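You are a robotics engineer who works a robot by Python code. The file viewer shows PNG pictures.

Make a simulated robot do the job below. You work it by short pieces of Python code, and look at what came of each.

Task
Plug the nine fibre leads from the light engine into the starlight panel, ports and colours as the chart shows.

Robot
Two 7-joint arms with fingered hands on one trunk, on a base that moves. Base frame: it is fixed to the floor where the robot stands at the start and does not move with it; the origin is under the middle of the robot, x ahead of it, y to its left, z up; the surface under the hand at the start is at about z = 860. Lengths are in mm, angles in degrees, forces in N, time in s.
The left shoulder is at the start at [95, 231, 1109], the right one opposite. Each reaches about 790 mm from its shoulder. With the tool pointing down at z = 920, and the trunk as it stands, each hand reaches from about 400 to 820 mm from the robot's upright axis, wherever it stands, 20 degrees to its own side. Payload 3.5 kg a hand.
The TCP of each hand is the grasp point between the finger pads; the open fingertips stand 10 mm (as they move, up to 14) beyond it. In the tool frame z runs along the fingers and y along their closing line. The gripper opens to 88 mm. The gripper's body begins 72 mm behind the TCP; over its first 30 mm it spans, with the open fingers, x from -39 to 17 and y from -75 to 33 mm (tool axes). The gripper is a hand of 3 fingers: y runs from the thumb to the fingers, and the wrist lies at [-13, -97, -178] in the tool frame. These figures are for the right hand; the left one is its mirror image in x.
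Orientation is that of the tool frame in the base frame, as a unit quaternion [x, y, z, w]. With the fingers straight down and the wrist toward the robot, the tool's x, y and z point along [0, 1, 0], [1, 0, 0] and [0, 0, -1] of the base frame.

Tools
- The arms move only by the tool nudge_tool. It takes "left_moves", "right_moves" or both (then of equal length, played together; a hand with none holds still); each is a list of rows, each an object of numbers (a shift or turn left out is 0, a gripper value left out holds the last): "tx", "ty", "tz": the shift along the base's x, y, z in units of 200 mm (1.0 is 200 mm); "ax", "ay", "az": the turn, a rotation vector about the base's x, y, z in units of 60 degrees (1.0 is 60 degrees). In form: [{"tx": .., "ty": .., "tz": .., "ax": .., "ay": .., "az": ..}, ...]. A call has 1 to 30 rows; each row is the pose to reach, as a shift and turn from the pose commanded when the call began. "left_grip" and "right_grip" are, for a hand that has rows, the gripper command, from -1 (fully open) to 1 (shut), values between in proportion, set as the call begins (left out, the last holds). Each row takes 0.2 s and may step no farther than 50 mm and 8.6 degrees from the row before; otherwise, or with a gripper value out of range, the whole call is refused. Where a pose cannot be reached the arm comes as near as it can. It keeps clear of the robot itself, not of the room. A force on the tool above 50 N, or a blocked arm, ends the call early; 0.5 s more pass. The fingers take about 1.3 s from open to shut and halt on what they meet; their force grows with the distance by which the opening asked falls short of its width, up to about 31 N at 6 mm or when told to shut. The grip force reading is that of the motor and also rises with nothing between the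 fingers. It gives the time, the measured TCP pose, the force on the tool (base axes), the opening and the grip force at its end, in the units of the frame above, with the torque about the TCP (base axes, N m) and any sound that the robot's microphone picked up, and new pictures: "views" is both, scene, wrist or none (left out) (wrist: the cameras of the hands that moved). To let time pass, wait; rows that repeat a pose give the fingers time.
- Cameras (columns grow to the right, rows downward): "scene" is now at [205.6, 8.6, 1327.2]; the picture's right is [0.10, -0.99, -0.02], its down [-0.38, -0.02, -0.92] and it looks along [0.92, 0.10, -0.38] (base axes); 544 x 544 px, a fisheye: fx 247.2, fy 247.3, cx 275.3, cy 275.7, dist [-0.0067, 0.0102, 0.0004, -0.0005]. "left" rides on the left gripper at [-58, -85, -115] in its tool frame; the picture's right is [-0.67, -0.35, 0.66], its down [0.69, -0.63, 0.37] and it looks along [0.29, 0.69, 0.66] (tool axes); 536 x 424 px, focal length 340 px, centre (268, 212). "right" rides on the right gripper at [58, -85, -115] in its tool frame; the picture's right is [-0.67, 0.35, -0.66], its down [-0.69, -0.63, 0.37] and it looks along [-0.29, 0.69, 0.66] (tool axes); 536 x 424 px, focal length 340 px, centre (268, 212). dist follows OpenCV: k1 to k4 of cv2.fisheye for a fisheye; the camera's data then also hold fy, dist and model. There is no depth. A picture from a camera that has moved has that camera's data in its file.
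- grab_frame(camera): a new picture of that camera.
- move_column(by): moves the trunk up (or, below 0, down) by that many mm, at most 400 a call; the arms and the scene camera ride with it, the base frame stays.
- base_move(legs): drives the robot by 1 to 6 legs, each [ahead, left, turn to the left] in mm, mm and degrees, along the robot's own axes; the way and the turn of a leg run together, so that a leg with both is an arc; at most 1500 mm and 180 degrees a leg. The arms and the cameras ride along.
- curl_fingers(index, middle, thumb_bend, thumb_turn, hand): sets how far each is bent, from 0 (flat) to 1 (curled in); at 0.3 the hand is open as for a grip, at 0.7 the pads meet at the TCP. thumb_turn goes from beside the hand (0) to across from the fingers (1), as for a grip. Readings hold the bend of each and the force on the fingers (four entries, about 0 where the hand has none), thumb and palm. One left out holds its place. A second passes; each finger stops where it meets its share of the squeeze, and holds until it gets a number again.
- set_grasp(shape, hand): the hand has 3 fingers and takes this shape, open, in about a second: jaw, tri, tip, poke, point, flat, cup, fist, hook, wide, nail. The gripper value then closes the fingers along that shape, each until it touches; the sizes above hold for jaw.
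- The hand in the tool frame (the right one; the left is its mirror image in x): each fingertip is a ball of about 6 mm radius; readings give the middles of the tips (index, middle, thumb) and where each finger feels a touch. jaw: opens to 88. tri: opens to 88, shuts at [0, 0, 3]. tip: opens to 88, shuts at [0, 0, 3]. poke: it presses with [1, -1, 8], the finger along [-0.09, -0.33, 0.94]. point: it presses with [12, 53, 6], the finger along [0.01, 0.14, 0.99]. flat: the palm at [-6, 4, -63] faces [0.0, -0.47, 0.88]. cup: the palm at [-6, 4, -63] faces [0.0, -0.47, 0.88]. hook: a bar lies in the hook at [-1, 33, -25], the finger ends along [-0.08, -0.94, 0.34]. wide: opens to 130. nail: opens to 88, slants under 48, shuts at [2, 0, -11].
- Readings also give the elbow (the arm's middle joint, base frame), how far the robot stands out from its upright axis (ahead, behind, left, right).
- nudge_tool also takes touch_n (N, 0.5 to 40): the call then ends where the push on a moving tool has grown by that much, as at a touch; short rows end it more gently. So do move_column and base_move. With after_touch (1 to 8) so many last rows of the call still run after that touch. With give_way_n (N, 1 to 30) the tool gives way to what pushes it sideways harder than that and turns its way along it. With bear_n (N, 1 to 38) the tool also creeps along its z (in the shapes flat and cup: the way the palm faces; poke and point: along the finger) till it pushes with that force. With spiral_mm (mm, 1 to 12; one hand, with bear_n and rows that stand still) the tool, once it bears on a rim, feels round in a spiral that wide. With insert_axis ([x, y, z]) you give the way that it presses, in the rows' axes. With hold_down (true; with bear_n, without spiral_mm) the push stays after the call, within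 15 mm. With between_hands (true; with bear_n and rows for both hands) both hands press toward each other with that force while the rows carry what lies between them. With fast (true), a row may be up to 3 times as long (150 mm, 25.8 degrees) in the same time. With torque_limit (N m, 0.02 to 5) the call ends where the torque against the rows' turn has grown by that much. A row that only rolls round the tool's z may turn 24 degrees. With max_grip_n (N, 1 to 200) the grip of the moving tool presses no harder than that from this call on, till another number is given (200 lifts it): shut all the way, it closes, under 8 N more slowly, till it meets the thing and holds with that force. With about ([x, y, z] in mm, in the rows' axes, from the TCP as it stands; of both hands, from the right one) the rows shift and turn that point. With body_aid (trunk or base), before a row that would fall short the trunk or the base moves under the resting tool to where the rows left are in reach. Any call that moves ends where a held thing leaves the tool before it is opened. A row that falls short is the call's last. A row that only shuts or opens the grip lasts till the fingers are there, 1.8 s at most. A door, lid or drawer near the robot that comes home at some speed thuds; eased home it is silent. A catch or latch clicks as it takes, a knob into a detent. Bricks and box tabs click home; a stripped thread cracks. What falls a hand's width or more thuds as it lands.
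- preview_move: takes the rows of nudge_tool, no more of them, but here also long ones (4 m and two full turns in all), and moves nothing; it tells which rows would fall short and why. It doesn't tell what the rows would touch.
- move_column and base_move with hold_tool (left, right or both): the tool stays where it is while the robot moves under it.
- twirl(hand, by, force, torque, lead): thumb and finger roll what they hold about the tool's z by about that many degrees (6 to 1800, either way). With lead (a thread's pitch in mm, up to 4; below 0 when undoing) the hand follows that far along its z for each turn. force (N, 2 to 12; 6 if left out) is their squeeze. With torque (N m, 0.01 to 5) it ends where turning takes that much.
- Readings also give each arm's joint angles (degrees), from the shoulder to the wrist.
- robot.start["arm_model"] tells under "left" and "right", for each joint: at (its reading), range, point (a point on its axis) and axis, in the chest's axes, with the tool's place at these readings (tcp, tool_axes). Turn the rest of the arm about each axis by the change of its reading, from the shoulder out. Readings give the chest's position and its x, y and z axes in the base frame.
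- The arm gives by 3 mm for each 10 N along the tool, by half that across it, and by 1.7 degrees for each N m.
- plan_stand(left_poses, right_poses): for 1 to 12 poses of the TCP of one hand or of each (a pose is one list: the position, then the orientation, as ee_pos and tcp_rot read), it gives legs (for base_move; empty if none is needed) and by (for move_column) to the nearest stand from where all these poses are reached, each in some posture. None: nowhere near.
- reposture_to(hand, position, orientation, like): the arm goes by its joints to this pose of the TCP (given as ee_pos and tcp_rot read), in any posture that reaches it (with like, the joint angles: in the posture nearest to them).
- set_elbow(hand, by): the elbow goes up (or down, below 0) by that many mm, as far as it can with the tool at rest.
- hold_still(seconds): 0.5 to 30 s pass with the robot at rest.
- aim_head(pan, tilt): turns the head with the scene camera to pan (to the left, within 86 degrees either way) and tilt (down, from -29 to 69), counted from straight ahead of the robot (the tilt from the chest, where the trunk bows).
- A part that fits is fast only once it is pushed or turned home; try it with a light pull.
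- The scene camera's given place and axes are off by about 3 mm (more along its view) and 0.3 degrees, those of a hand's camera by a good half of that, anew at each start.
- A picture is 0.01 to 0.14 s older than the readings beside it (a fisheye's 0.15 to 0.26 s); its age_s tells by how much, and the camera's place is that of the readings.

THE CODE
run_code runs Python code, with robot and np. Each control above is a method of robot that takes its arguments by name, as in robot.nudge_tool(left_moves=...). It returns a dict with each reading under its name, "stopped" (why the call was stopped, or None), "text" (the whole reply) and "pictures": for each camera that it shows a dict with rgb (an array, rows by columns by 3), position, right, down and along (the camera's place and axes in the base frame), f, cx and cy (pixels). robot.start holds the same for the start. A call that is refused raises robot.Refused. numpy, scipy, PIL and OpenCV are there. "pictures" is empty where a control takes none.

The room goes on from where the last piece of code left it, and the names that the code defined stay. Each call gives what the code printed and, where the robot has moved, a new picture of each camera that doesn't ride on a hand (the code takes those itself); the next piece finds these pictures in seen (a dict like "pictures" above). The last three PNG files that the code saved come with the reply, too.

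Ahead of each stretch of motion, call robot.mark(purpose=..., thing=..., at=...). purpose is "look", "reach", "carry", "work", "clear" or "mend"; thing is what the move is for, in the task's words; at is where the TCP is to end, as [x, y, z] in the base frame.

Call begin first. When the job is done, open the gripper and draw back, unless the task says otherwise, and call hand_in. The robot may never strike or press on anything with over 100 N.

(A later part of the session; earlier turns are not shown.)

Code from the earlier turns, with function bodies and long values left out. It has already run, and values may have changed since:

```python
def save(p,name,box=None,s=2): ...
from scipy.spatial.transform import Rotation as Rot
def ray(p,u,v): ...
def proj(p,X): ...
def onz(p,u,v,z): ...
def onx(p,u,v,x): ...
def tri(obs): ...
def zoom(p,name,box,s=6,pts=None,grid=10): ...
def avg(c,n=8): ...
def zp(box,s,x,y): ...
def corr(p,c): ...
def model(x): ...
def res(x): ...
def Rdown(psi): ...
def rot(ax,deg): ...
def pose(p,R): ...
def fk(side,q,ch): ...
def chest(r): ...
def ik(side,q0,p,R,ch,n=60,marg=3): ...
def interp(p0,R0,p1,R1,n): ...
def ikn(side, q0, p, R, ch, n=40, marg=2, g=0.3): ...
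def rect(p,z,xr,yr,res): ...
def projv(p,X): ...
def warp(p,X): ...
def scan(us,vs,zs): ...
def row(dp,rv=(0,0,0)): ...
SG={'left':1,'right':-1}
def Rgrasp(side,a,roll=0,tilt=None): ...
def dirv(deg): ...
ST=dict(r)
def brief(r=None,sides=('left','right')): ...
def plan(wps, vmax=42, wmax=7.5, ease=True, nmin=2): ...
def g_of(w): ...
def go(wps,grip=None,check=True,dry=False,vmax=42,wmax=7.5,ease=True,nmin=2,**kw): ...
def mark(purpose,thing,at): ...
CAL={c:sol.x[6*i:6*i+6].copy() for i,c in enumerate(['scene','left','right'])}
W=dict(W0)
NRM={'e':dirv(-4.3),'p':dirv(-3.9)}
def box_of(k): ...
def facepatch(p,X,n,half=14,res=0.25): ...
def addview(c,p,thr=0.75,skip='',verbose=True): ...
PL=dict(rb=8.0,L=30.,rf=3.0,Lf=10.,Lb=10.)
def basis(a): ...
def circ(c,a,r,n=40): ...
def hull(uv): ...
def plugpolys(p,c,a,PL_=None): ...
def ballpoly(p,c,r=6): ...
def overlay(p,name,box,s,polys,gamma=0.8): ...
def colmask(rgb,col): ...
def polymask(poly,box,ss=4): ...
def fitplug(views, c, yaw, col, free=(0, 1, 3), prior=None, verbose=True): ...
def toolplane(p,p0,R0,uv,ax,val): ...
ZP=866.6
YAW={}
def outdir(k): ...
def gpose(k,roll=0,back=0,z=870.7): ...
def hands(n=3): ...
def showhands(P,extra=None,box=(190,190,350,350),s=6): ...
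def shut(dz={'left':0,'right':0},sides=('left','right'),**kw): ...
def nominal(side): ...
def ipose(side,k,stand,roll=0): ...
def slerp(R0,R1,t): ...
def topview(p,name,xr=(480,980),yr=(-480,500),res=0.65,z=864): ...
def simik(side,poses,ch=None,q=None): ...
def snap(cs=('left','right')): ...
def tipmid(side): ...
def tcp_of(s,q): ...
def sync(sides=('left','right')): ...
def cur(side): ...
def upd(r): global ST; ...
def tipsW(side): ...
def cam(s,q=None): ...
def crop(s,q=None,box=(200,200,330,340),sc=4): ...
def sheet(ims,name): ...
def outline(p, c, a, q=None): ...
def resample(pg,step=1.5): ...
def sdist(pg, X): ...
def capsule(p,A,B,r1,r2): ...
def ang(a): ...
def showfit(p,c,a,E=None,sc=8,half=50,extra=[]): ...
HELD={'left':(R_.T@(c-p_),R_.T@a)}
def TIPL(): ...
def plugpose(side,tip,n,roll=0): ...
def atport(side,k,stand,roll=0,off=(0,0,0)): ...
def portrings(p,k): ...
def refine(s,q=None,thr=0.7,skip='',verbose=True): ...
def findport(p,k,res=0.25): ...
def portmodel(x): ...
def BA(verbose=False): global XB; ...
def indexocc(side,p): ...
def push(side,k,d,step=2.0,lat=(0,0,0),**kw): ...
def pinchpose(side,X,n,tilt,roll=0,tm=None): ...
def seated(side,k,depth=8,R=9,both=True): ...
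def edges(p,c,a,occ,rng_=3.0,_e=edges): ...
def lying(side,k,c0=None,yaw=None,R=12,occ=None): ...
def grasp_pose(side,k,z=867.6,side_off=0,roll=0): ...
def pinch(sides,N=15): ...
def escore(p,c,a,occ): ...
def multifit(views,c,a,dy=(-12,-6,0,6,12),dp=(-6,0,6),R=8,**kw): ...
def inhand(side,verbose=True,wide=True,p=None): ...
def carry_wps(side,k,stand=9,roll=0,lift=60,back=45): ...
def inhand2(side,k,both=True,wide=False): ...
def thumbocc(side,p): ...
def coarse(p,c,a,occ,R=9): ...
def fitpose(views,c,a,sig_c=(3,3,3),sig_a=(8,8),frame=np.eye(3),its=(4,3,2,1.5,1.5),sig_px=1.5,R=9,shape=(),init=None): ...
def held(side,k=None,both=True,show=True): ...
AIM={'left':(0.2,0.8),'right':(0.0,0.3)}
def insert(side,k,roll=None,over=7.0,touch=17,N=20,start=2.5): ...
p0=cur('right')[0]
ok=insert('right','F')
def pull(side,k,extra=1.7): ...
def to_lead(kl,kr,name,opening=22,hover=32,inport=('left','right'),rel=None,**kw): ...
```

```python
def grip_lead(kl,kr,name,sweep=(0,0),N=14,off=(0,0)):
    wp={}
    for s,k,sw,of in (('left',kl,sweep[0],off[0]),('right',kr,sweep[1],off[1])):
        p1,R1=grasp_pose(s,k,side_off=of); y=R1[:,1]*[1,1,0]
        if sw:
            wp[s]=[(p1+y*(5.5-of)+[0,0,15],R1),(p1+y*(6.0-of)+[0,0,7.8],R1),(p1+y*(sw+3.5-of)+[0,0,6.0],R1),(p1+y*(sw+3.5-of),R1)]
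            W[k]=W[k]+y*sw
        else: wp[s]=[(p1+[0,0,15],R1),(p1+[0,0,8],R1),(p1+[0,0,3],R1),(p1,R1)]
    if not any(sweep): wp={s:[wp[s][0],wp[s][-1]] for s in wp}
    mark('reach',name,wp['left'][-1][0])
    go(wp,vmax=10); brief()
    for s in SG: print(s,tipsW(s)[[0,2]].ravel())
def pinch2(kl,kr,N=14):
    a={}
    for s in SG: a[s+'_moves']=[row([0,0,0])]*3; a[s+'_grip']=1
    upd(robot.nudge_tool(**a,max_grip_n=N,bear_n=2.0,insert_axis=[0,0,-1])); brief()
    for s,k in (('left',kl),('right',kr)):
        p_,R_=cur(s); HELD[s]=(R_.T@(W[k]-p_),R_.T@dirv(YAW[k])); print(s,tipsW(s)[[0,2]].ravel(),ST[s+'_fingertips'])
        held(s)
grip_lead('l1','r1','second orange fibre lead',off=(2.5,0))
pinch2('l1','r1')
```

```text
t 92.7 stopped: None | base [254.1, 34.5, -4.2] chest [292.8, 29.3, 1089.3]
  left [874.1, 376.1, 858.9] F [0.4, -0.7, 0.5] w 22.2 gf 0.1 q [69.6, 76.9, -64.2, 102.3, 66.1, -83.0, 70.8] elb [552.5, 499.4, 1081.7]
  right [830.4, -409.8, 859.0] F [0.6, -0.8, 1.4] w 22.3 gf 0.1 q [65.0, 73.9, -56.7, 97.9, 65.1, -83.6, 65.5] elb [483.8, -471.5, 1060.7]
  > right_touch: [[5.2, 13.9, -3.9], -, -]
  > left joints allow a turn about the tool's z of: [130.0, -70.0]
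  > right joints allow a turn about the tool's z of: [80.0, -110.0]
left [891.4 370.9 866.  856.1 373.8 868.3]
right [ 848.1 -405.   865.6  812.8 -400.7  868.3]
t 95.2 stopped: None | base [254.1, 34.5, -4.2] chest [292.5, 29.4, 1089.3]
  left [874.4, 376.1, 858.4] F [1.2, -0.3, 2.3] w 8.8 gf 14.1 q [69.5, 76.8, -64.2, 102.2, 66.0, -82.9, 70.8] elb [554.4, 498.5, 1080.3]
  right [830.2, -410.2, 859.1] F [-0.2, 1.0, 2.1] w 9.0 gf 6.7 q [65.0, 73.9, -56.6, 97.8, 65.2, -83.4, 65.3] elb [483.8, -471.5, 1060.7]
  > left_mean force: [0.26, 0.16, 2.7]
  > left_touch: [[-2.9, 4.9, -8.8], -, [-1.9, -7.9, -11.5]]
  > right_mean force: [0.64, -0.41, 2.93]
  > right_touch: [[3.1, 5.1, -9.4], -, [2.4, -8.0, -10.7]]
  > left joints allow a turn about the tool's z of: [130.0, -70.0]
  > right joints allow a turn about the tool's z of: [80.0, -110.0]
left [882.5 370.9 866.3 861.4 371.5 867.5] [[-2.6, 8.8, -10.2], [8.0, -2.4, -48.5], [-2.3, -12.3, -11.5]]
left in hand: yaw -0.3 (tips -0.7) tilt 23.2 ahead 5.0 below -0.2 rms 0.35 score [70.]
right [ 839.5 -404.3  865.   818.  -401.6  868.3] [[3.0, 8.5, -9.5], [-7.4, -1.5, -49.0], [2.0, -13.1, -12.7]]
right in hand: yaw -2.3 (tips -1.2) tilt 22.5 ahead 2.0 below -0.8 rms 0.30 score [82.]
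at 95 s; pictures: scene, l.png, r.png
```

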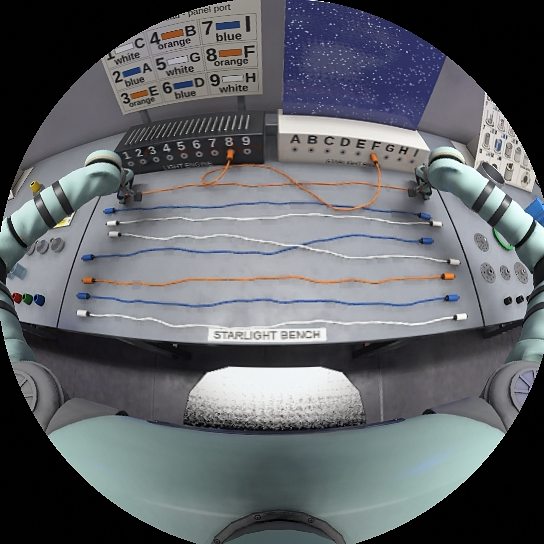

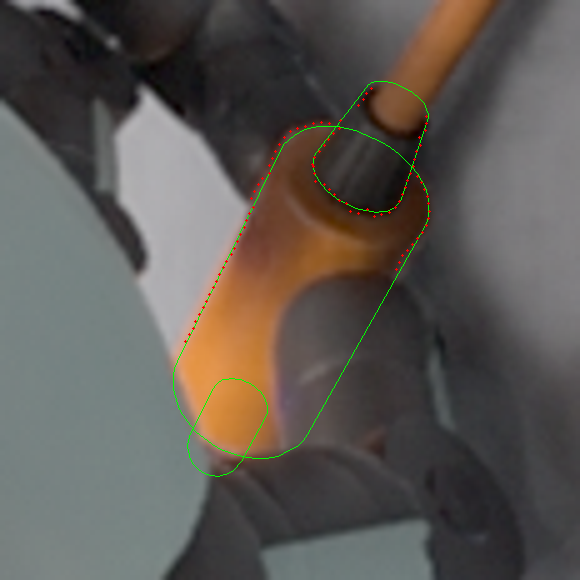

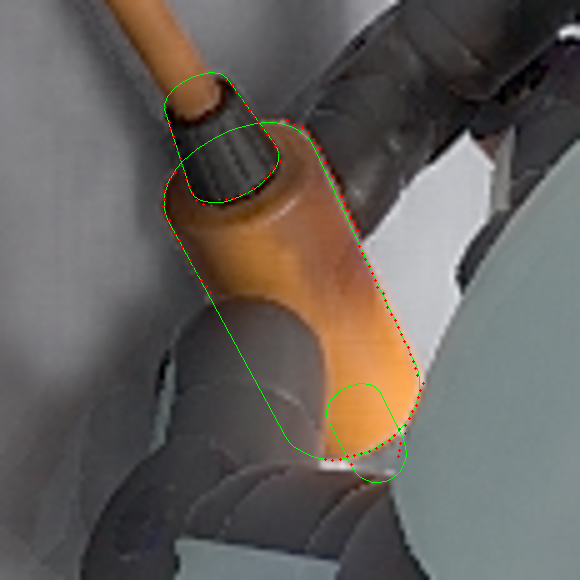

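```python
def carry_lead(kl,kr,name,out=None,rolls=(0,0),stand=8,top=945,vmax=30,dry=False):
    wp={}; n=dirv(-4.4); t=np.array([-n[1],n[0],0])
    for i,(s,k) in enumerate((('left',kl),('right',kr))):
        p0,R0=cur(s); p1,R1=atport(s,k,stand,rolls[i]); inw=-SG[s]*t; lat=(p1-p0)@inw
        if out is not None:
            o=out[i]
            a=p0-n*o*0.10+inw*1+[0,0,22]; b=p0-n*o*0.6+inw*4+[0,0,50]; c=p0-n*o+inw*12+[0,0,66]
            fw=(p1-c)@n; d=c+n*fw*0.33+inw*(lat-12)*0.50; d[2]=top
            w=[(a,R0),(b,R0),(c,slerp(R0,R1,.12)),(d,slerp(R0,R1,.62))]
        else:
            fw=(p1-p0)@n; a=p0+inw*3+[0,0,26]; d=p0+n*min(fw*0.42,fw-70)+inw*lat*0.58; d[2]=top
            w=[(a,slerp(R0,R1,.04)),(d,slerp(R0,R1,.64))]
        q=p1-n*30-inw*min(lat*0.04,6)+[0,0,18]
        wp[s]=w+[(q,slerp(R0,R1,.97)),(p1,R1)]
    if dry:
        for s in wp: print([np.round(w[0]) for w in wp[s]]); simik(s,wp[s])
        go(wp,vmax=vmax,wmax=6.5,dry=True); return
    mark('carry',name,wp['left'][-1][0]); go(wp,vmax=vmax,wmax=6.5); brief()
carry_lead('3','E','orange fibre lead 3-E',out=(140,140),rolls=(0,-12),dry=True)
```

```text
[array([860., 378., 880.]), array([790., 380., 908.]), array([733., 377., 924.]), array([793., 334., 945.]), array([888., 293., 914.]), array([918., 287., 896.])]
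   left [860. 378. 880.] [ 71.  80. -63. 106.  69. -86.  72.] err 0 elbow [ 546.  505. 1093.] wrist [ 760.  319. 1046.]
   left [790. 380. 908.] [ 70.  92. -62. 123.  74. -90.  80.] err 0 elbow [ 500.  530. 1128.] wrist [ 690.  321. 1074.]
   left [733. 377. 924.] [ 64. 106. -58. 137.  72. -76.  71.] err 0 elbow [ 440.  545. 1168.] wrist [ 625.  338. 1091.]
   left [793. 334. 945.] [ 65. 102. -56. 118. 103. -44. -13.] err 0 elbow [ 456.  543. 1158.] wrist [ 693.  387. 1113.]
   left [888. 293. 914.] [ 68.  73. -48.  80. 135. -71. -62.] err 0 elbow [ 564.  490. 1071.] wrist [ 834.  392. 1082.]
   left [918. 287. 896.] [ 67.  62. -40.  68. 131. -81. -65.] err 0 elbow [ 591.  458. 1038.] wrist [ 868.  389. 1064.]
[array([ 816., -408.,  880.]), array([ 747., -400.,  908.]), array([ 692., -387.,  924.]), array([ 759., -304.,  945.]), array([ 858., -229.,  913.]), array([ 888., -226.,  895.])]
   right [ 816. -408.  880.] [ 66.  77. -56. 101.  69. -86.  66.] err 0 elbow [ 477. -475. 1074.] wrist [ 726. -335. 1046.]
   right [ 747. -400.  908.] [ 63.  89. -54. 119.  74. -90.  75.] err 0 elbow [ 428. -496. 1112.] wrist [ 657. -326. 1074.]
   right [ 692. -387.  924.] [ 58. 103. -51. 132.  74. -78.  66.] err 0 elbow [ 372. -503. 1155.] wrist [ 593. -330. 1091.]
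   right [ 759. -304.  945.] [ 66.  89. -48. 118.  97. -67.   4.] err 0 elbow [ 433. -494. 1119.] wrist [ 663. -321. 1123.]
   right [ 858. -229.  913.] [ 75.  61. -50.  85. 114. -80. -39.] err 0 elbow [ 546. -421. 1060.] wrist [ 797. -285. 1098.]
   right [ 888. -226.  895.] [ 76.  53. -48.  74. 114. -83. -47.] err 0 elbow [ 568. -393. 1044.] wrist [ 831. -283. 1081.]
23 rows; PREVIEW: every row is in reach
left fingertips at the last pose, as now bent (base frame): [[910.0, 278.0, 904.0], [907.0, 289.0, 943.0], [913.0, 299.0, 905.0]]
right fingertips at the last pose, as now bent (base frame): [[881.0, -214.0, 900.0], [876.0, -217.0, 942.0], [881.0, -235.0, 907.0]]
at 95 s; pictures: scene
```

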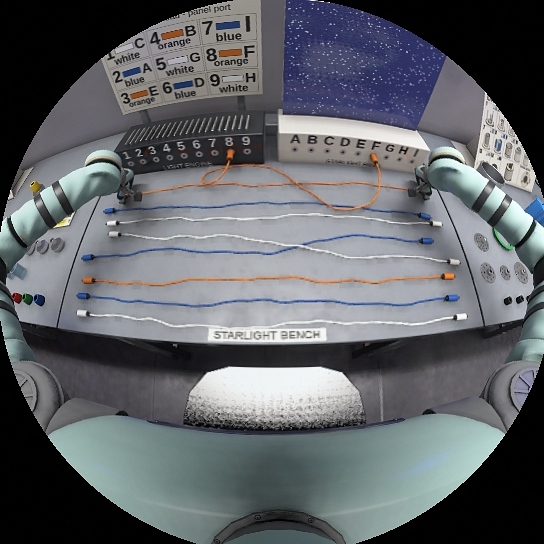

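```python
NB=dirv(-4.4); TB=np.array([-NB[1],NB[0],0])
def draw_out(name,out,h=66,inward=12,turn=10):
    wp={}
    for i,s in enumerate(SG):
        p0,R0=cur(s); inw=-SG[s]*TB; o=out[i]
        wp[s]=[(p0-NB*o*0.10+inw*1+[0,0,22],R0),(p0-NB*o*0.6+inw*inward*.35+[0,0,h*.76],rot([0,0,1],-SG[s]*turn*.3)@R0),(p0-NB*o+inw*inward+[0,0,h],rot([0,0,1],-SG[s]*turn)@R0)]
    mark('carry',name,wp['left'][-1][0]); go(wp,vmax=28); brief()
def scene(name='s.png',box=(60,100,490,350)): q=robot.grab_frame(camera='scene')['pictures']['scene']; save(q,name,box,3.5); return q
draw_out('orange fibre lead 3-E',(140,140)); held('left'); held('right'); scene();
```

```text
t 97.3 stopped: None | base [254.1, 34.5, -4.2] chest [289.9, 29.2, 1089.6]
  left [732.4, 375.3, 922.5] F [-0.6, 0.3, -1.2] w 7.8 gf 6.3 q [64.8, 105.8, -59.0, 137.5, 71.2, -76.9, 72.4] elb [439.6, 543.9, 1168.0]
  right [692.3, -388.5, 922.4] F [1.2, -0.1, 0.3] w 7.6 gf 6.0 q [57.5, 103.6, -50.6, 133.6, 72.0, -76.9, 69.2] elb [366.5, -502.1, 1160.4]
  > left_touch: [[-3.1, 6.0, -10.4], -, [-2.0, -7.4, -10.5]]
  > right_touch: [[2.8, 6.8, -9.5], -, [2.0, -7.9, -11.4]]
  > left joints allow a turn about the tool's z of: [290.0, -50.0]
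  > right joints allow a turn about the tool's z of: [60.0, -290.0]
left in hand: yaw -1.2 (tips -1.9) tilt 21.8 ahead 5.3 below 0.3 rms 0.30 score [82.]
right in hand: yaw -0.8 (tips -0.5) tilt 21.5 ahead 2.3 below -1.0 rms 0.32 score [83.]
at 97 s; pictures: scene, l.png, r.png, s.png
```

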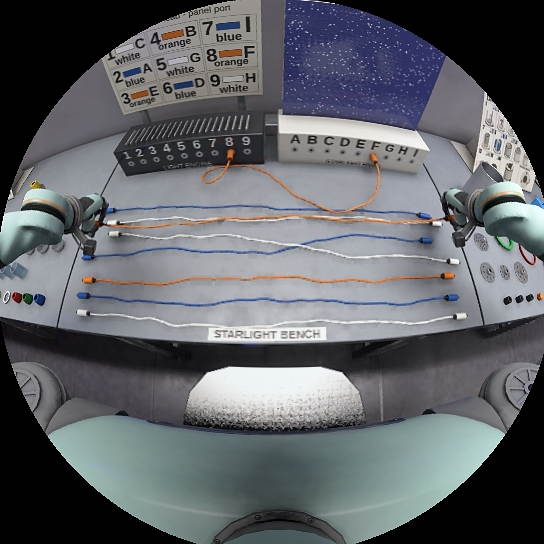

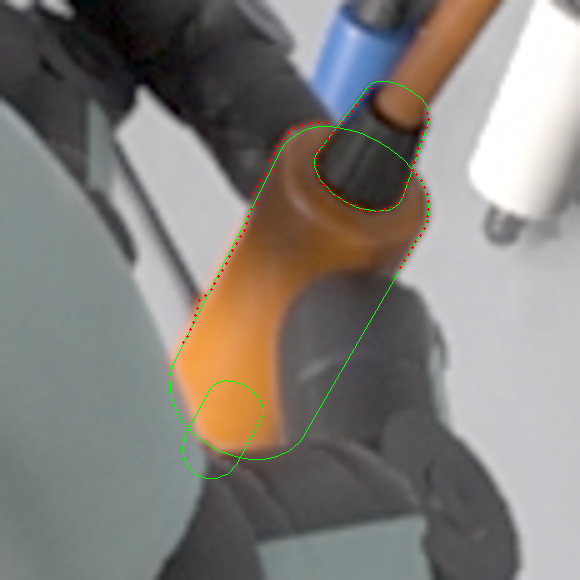

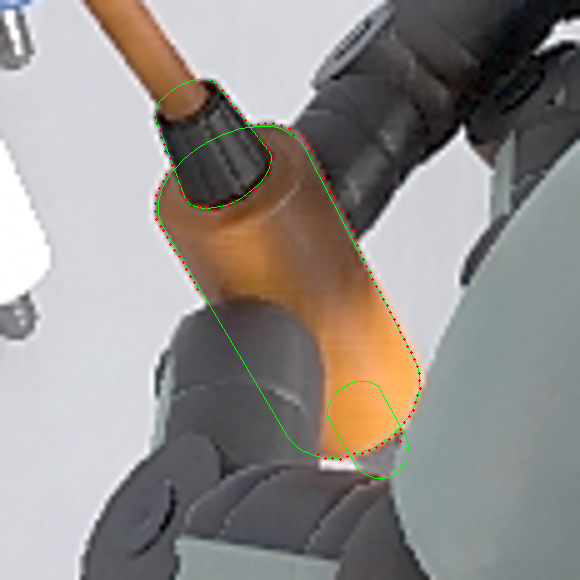

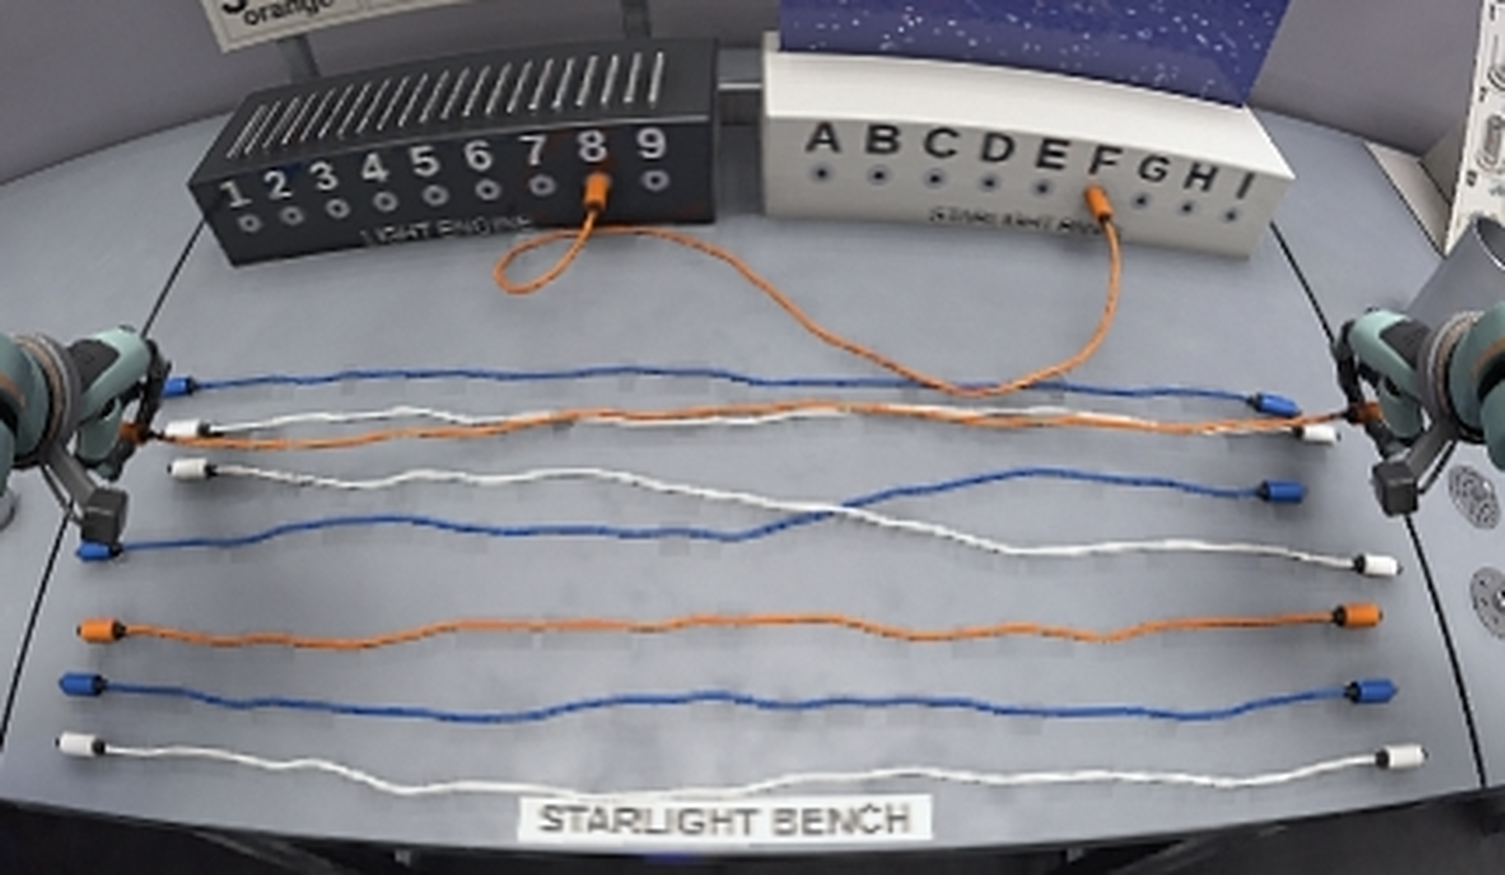

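```python
def carry_lead(kl,kr,name,rolls=(0,0),stand=8,top=945,vmax=30,dry=False,lifted=True):
    wp={}
    for i,(s,k) in enumerate((('left',kl),('right',kr))):
        p0,R0=cur(s); p1,R1=atport(s,k,stand,rolls[i]); inw=-SG[s]*TB; lat=(p1-p0)@inw; fw=(p1-p0)@NB
        d=p0+NB*min(fw*0.38,fw-70)+inw*lat*0.56; d[2]=top
        w=[] if lifted else [(p0+inw*3+[0,0,26],slerp(R0,R1,.04))]
        q=p1-NB*30-inw*min(lat*0.04,6)+[0,0,18]
        wp[s]=w+[(d,slerp(R0,R1,.62)),(q,slerp(R0,R1,.97)),(p1,R1)]
    if dry:
        for s in wp: simik(s,wp[s])
        go(wp,vmax=vmax,wmax=6.5,dry=True); return
    mark('carry',name,wp['left'][-1][0]); go(wp,vmax=vmax,wmax=6.5); brief()
carry_lead('3','E','orange fibre lead 3-E',rolls=(0,-12))
held('left','3'); held('right','E'); scene();
```

```text
t 101.5 stopped: None | base [254.1, 34.5, -4.2] chest [294.5, 30.6, 1087.1]
  left [918.5, 284.6, 896.1] F [0.6, 0.4, -0.6] w 7.6 gf 6.0 q [74.9, 67.1, -56.0, 67.6, 142.1, -76.0, -70.0] elb [594.3, 462.3, 1070.9]
  right [889.4, -224.7, 894.9] F [-0.4, 0.3, -0.3] w 8.3 gf 6.9 q [78.3, 55.0, -51.9, 75.0, 115.8, -80.8, -45.1] elb [567.2, -395.1, 1053.8]
  > left_touch: [[-2.7, 4.5, -10.8], -, [-3.0, -9.1, -11.3]]
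  > right_touch: [[2.1, 5.0, -10.1], -, [2.5, -7.4, -11.4]]
  > left joints allow a turn about the tool's z of: [170.0, -50.0]
  > right joints allow a turn about the tool's z of: [210.0, -190.0]
left in hand: yaw -2.7 (tips -2.4) tilt 20.8 ahead 5.0 below -0.2 rms 0.38 score [80.] | tip-port (ax,left,up) [-6.3 -0.5  1.2] ang [1.5 0.7] ports 7ABCE/A
right in hand: yaw -1.1 (tips -1.5) tilt 21.3 ahead 2.6 below -0.6 rms 0.37 score [84. 63.] | tip-port (ax,left,up) [-7.1  0.9 -1.3] ang [-0.2  0.1] ports A/7ABCE
at 102 s; pictures: scene, l.png, r.png, s.png
```

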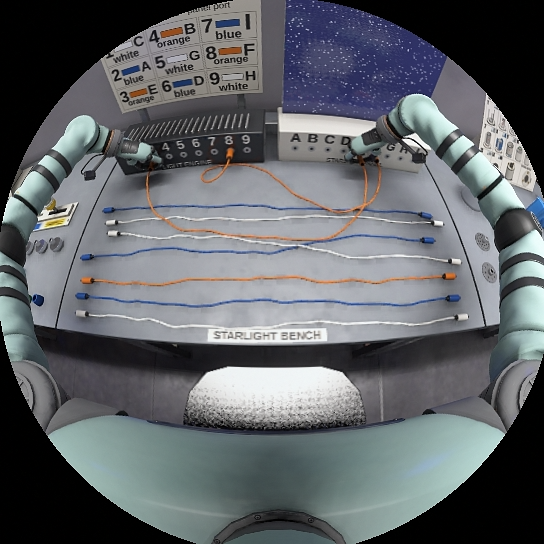

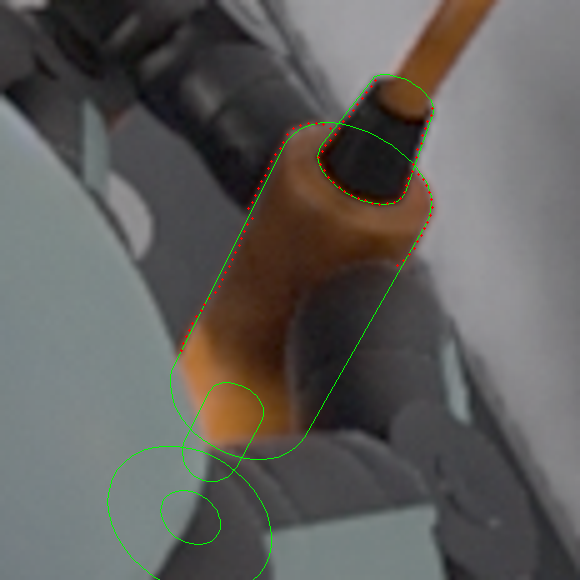

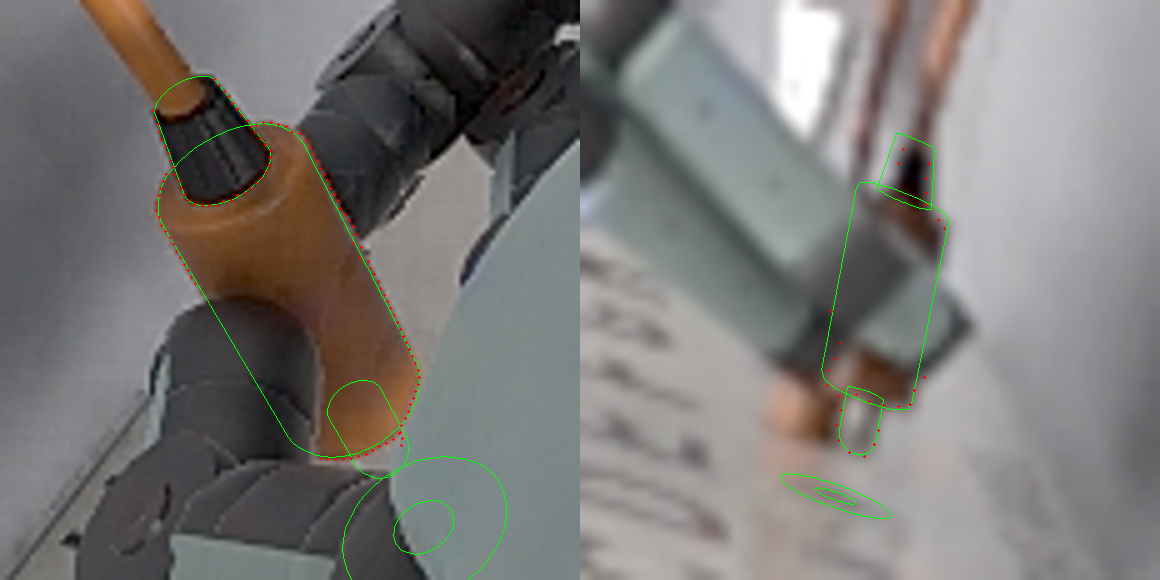

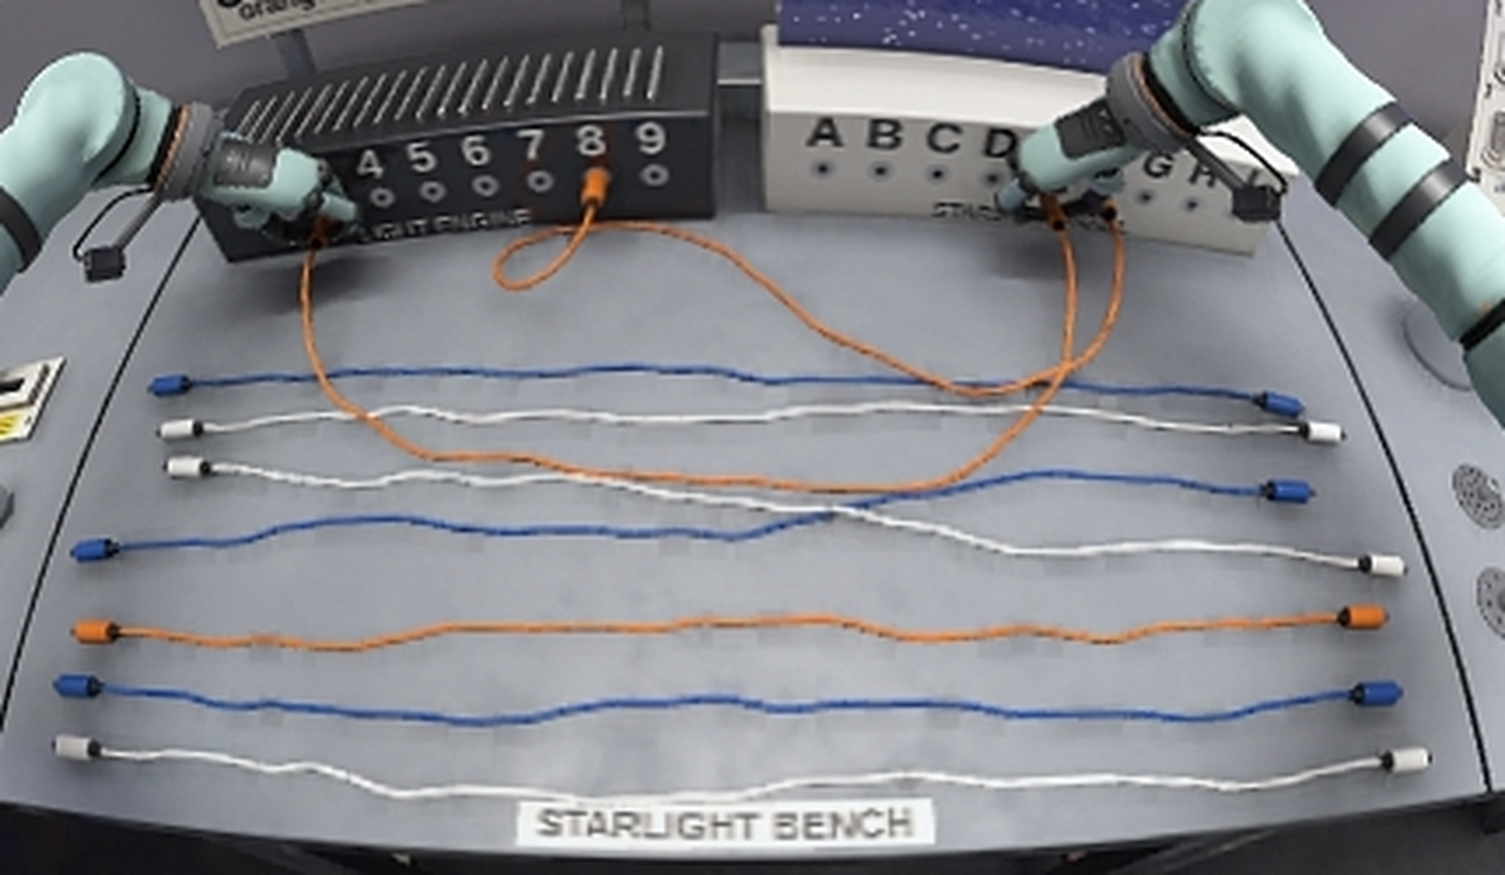

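```python
def insert(side,k,roll=None,over=7.0,touch=18,N=20,start=2.5):
    n=NRM[box_of(k)]; t=np.array([-n[1],n[0],0]); p0,R0=cur(side)
    if roll is None: roll=np.degrees(np.arcsin(R0[2,1]))
    off=AIM[side][0]*t+[0,0,AIM[side][1]]
    p1,R1=atport(side,k,start,roll,off); rv=Rot.from_matrix(R1@R0.T).as_rotvec(); d=p1-p0
    m=max(2,int(np.ceil(max(np.linalg.norm(d)/3.5,np.degrees(np.linalg.norm(rv))/3))))
    rows=[row(d*(i+1)/m-n*(d@n)*((i+1)/m-((i+1)/m)**2)*0.8,rv*(i+1)/m) for i in range(m)]
    L=start+PL['Lf']+over; K=int(np.ceil(L/2.0))
    rows+=[row(d+n*L*(i+1)/K,rv) for i in range(K)]
    mark('work','plug into port '+k,p1+n*(start+9))
    upd(robot.nudge_tool(**{side+'_moves':rows,side+'_grip':1},touch_n=touch,max_grip_n=N)); brief(sides=[side])
    return 'snap' in ST['text']
def plug_in(side,k,**kw):
    ok=insert(side,k,**kw)
    if ok: pull(side,k)
    seated(side,k,9 if ok else 4); return ok
plug_in('left','3')
```

```text
t 104.4 stopped: None | base [254.1, 34.5, -4.2] chest [293.3, 30.5, 1088.3]
  left [936.3, 285.0, 895.7] F [-13.7, -0.8, -3.1] w 7.0 gf 19.9 q [77.9, 61.5, -56.0, 56.8, 144.1, -82.5, -72.7] elb [614.1, 439.1, 1065.3]
  > left_touch: [[-1.2, 5.2, -7.6], -, [-3.9, -7.5, -10.7]]
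  > right_touch: [[2.6, 5.2, -9.6], -, [3.4, -9.2, -11.8]]
  > left joints allow a turn about the tool's z of: [40.0, -50.0]
  > heard: snap
pull left 3 3.2 N moved -3.5 
3 front face - port (ax,left,up) [ 0.8 -0.1 -0. ] ang [-1.2  0.5] rms 0.36 n 92
at 106 s; pictures: scene, l.png
```

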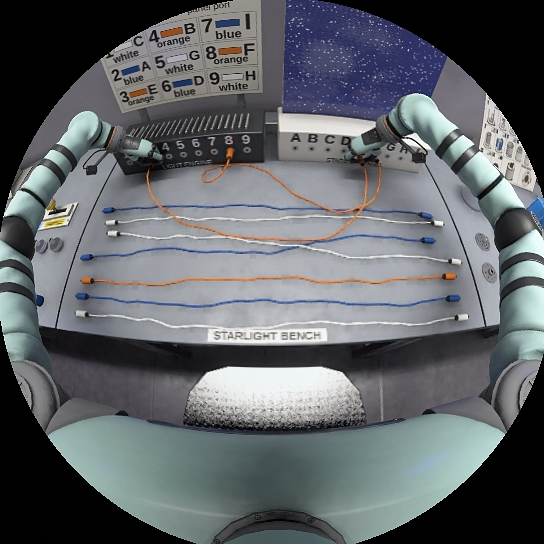

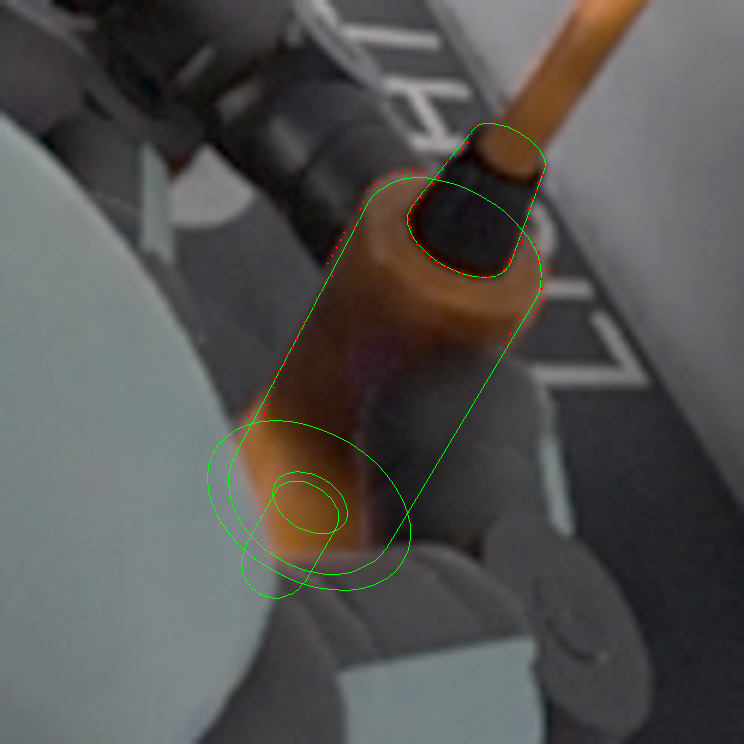

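```python
held('right','E',show=False)
plug_in('right','E')
```

```text
right in hand: yaw -0.8 (tips -1.6) tilt 21.1 ahead 1.4 below -2.6 rms 0.39 score [83. 67.] | tip-port (ax,left,up) [-6.9  0.1 -1.6] ang [0.1 0.2] ports 9A/27A
t 108.6 stopped: None | base [254.0, 34.5, -4.2] chest [293.0, 29.8, 1088.3]
  right [907.0, -225.0, 896.0] F [-16.1, 1.3, -1.1] w 8.5 gf 20.2 q [80.2, 51.8, -51.8, 68.2, 116.4, -82.2, -48.1] elb [580.1, -381.7, 1055.4]
  > left_touch: [[-2.0, 4.8, -8.7], -, [-1.0, -7.6, -10.6]]
  > right_touch: [[1.7, 5.2, -10.1], -, [5.6, -8.3, -12.5]]
  > right joints allow a turn about the tool's z of: [210.0, -50.0]
E front face - port (ax,left,up) [-4.6  0.7  1.2] ang [-5.7 -1.8] rms 0.36 n 155
at 109 s; pictures: scene, r.png
```

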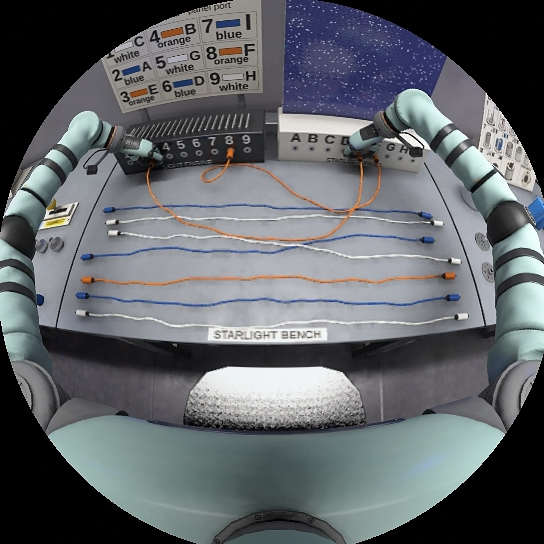

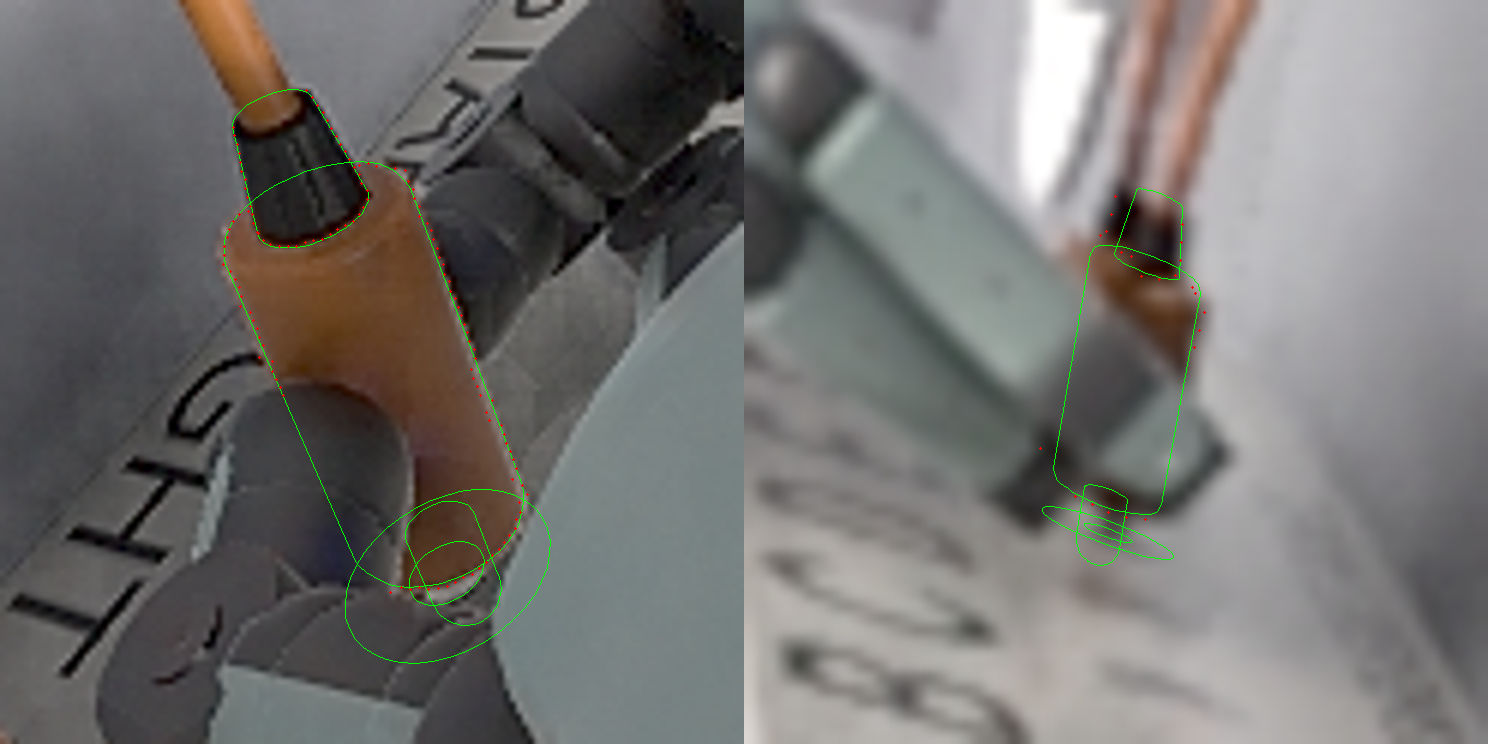

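```python
n=NRM['p']; t=np.array([-n[1],n[0],0])
mark('mend','orange plug in panel port E',cur('right')[0]-2*n)
upd(robot.nudge_tool(right_moves=[row(-n*v-t*v/7*1.2) for v in (3.5,7,7,7)])); brief(sides=['right']); print(ST['right_fingertips'])
c,a=seated('right','E',4); p_,R_=cur('right'); HELD['right']=(R_.T@(c-p_),R_.T@a); print(HELD['right'][0],HELD['right'][1]*100,(HELD['right'][0]-tipmid('right'))@HELD['right'][1], ang(R_[:,1]))
```

```text
t 109.5 stopped: None | base [254.2, 34.5, -4.2] chest [293.4, 29.8, 1086.8]
  right [904.3, -226.1, 896.5] F [-4.7, 1.0, -1.9] w 7.2 gf 19.7 q [79.8, 52.7, -51.6, 69.8, 116.4, -82.1, -47.5] elb [576.2, -385.6, 1055.6]
  > left_mean force: [3.27, -0.01, -0.97]
  > left_touch: [[-1.4, 5.5, -9.2], -, [-1.2, -7.0, -11.6]]
  > right_mean force: [-5.15, 0.99, -0.66]
  > right_touch: [[1.1, 5.8, -9.6], -, [4.3, -8.1, -11.0]]
  > right joints allow a turn about the tool's z of: [210.0, -60.0]
[[2.9, 9.6, -10.3], [-7.8, -2.6, -49.8], [4.0, -11.3, -11.7]]
E front face - port (ax,left,up) [-4.2  0.2  0.7] ang [-3.2 -2.3] rms 0.34 n 142
[  3.3  -1.3 -12.6] [-90.9  -6.   41.1] -0.44538019636764575 [ 86.9 -12.2]
at 110 s; pictures: scene, r.png
```

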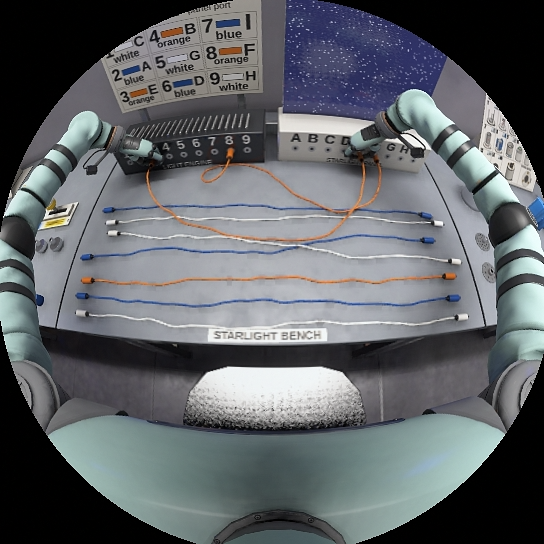

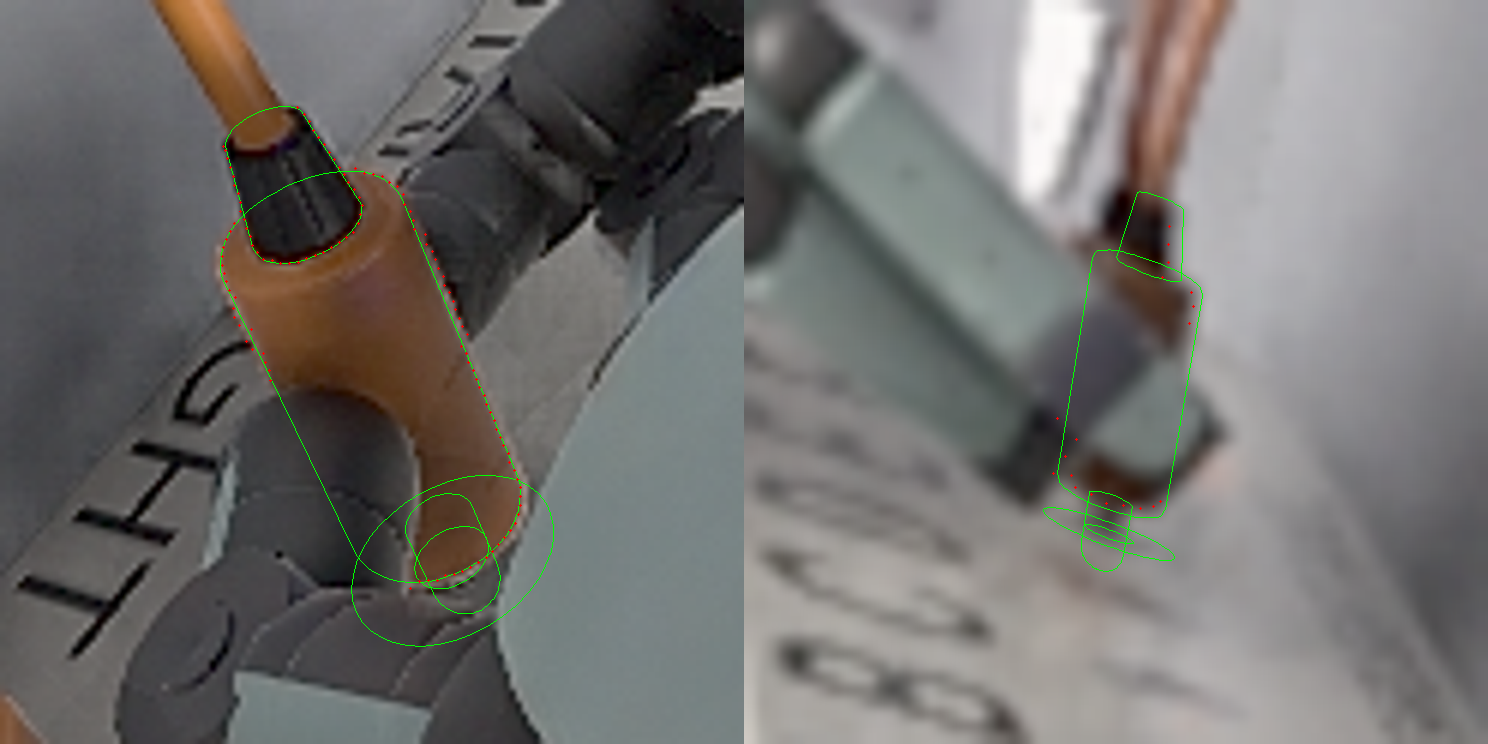

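```python
def repush(side,k,dl,du,dtilt=0,L=11,touch=19,N=22):
    n=NRM[box_of(k)]; t=np.array([-n[1],n[0],0]); p0,R0=cur(side); piv=R0@tipmid(side)
    Rr_=rot(-t,dtilt); rv=Rot.from_matrix(Rr_).as_rotvec(); d=piv-Rr_@piv+t*dl+[0,0,du]; K=int(np.ceil(L/1.5))
    rows=[row(d/2,rv/2),row(d,rv)]+[row(d+n*L*(i+1)/K,rv) for i in range(K)]
    mark('work','plug into port '+k,p0+n*4)
    upd(robot.nudge_tool(**{side+'_moves':rows},touch_n=touch,max_grip_n=N)); brief(sides=[side]); return 'snap' in ST['text']
ok=repush('right','E',-0.9,-1.5,4,L=9.5,touch=14)
if ok: pull('right','E')
c,a=seated('right','E',9 if ok else 6)
```

```text
t 111.6 stopped: None | base [254.1, 34.5, -4.2] chest [293.5, 28.7, 1087.1]
  right [908.2, -228.1, 895.9] F [-13.7, -2.4, -1.7] w 8.5 gf 21.6 q [78.3, 53.1, -50.7, 71.5, 112.6, -78.3, -49.2] elb [571.8, -389.5, 1048.5]
  > left_touch: [[-2.6, 4.8, -9.3], -, [-2.1, -8.0, -10.6]]
  > right_touch: [[2.2, 4.8, -8.9], -, [2.5, -7.9, -10.1]]
  > right joints allow a turn about the tool's z of: [210.0, -70.0]
  > heard: snap
pull right E 4.1 N moved -4.1 
E front face - port (ax,left,up) [ 0.3 -0.3  0.5] ang [0.5 1.2] rms 0.40 n 140
at 113 s; pictures: scene, r.png
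```

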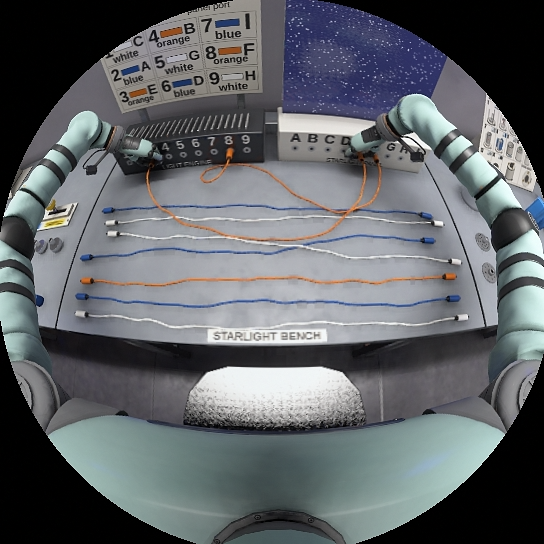

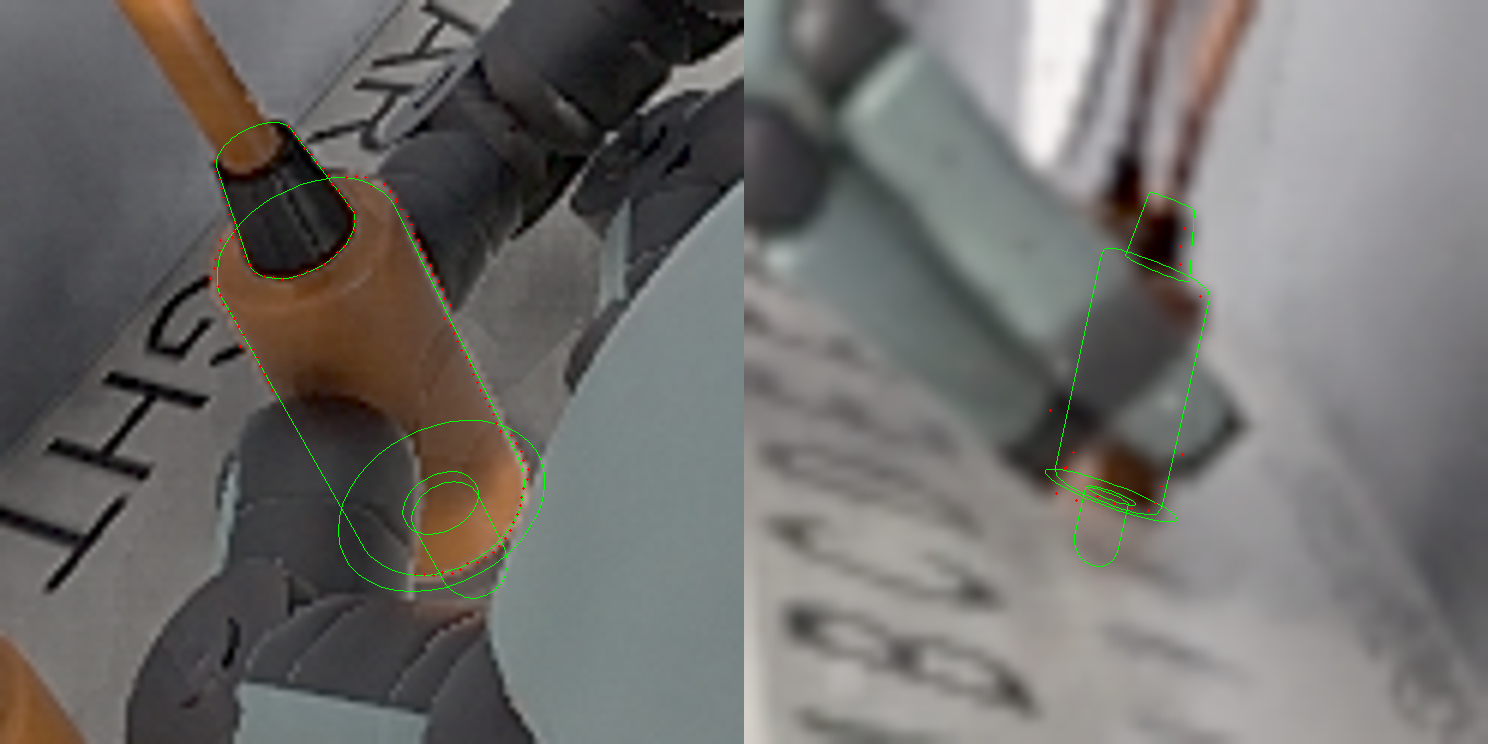

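```python
def axoff(side,k):
    n=NRM[box_of(k)]; t=np.array([-n[1],n[0],0]); d=tipsW(side)[[0,2]].mean(0)-W[k]; return np.array([d@n,d@t,d[2]])
print(axoff('left','3'),axoff('right','E'))
to_lead('l2','r2','first blue fibre lead',opening=21)
scene();
```

```text
[-21.9   1.7  -0.5] [-16.   -0.6  -0.2]
t 117.2 stopped: None | base [254.1, 34.5, -4.2] chest [294.0, 28.7, 1089.8]
  left [826.3, 412.9, 892.7] F [0.7, -0.4, 0.6] w 21.3 gf 0.1 q [77.4, 92.2, -74.6, 114.0, 69.4, -76.0, 69.9] elb [505.0, 524.1, 1139.5]
  right [741.1, -372.3, 890.7] F [-0.3, 0.5, 0.8] w 21.4 gf 0.1 q [70.7, 83.7, -63.2, 121.5, 76.7, -104.0, 94.5] elb [455.8, -486.1, 1109.2]
  > left joints allow a turn about the tool's z of: [150.0, -70.0]
  > right joints allow a turn about the tool's z of: [40.0, -140.0]
l2 [824.3 408.9 866.6] [84.9  0.2] rms 0.24 n 148
r2 [ 743.1 -369.5  866.6] [-103.3    0.3] rms 0.42 n 147
at 117 s; pictures: scene, l.png, s.png
```

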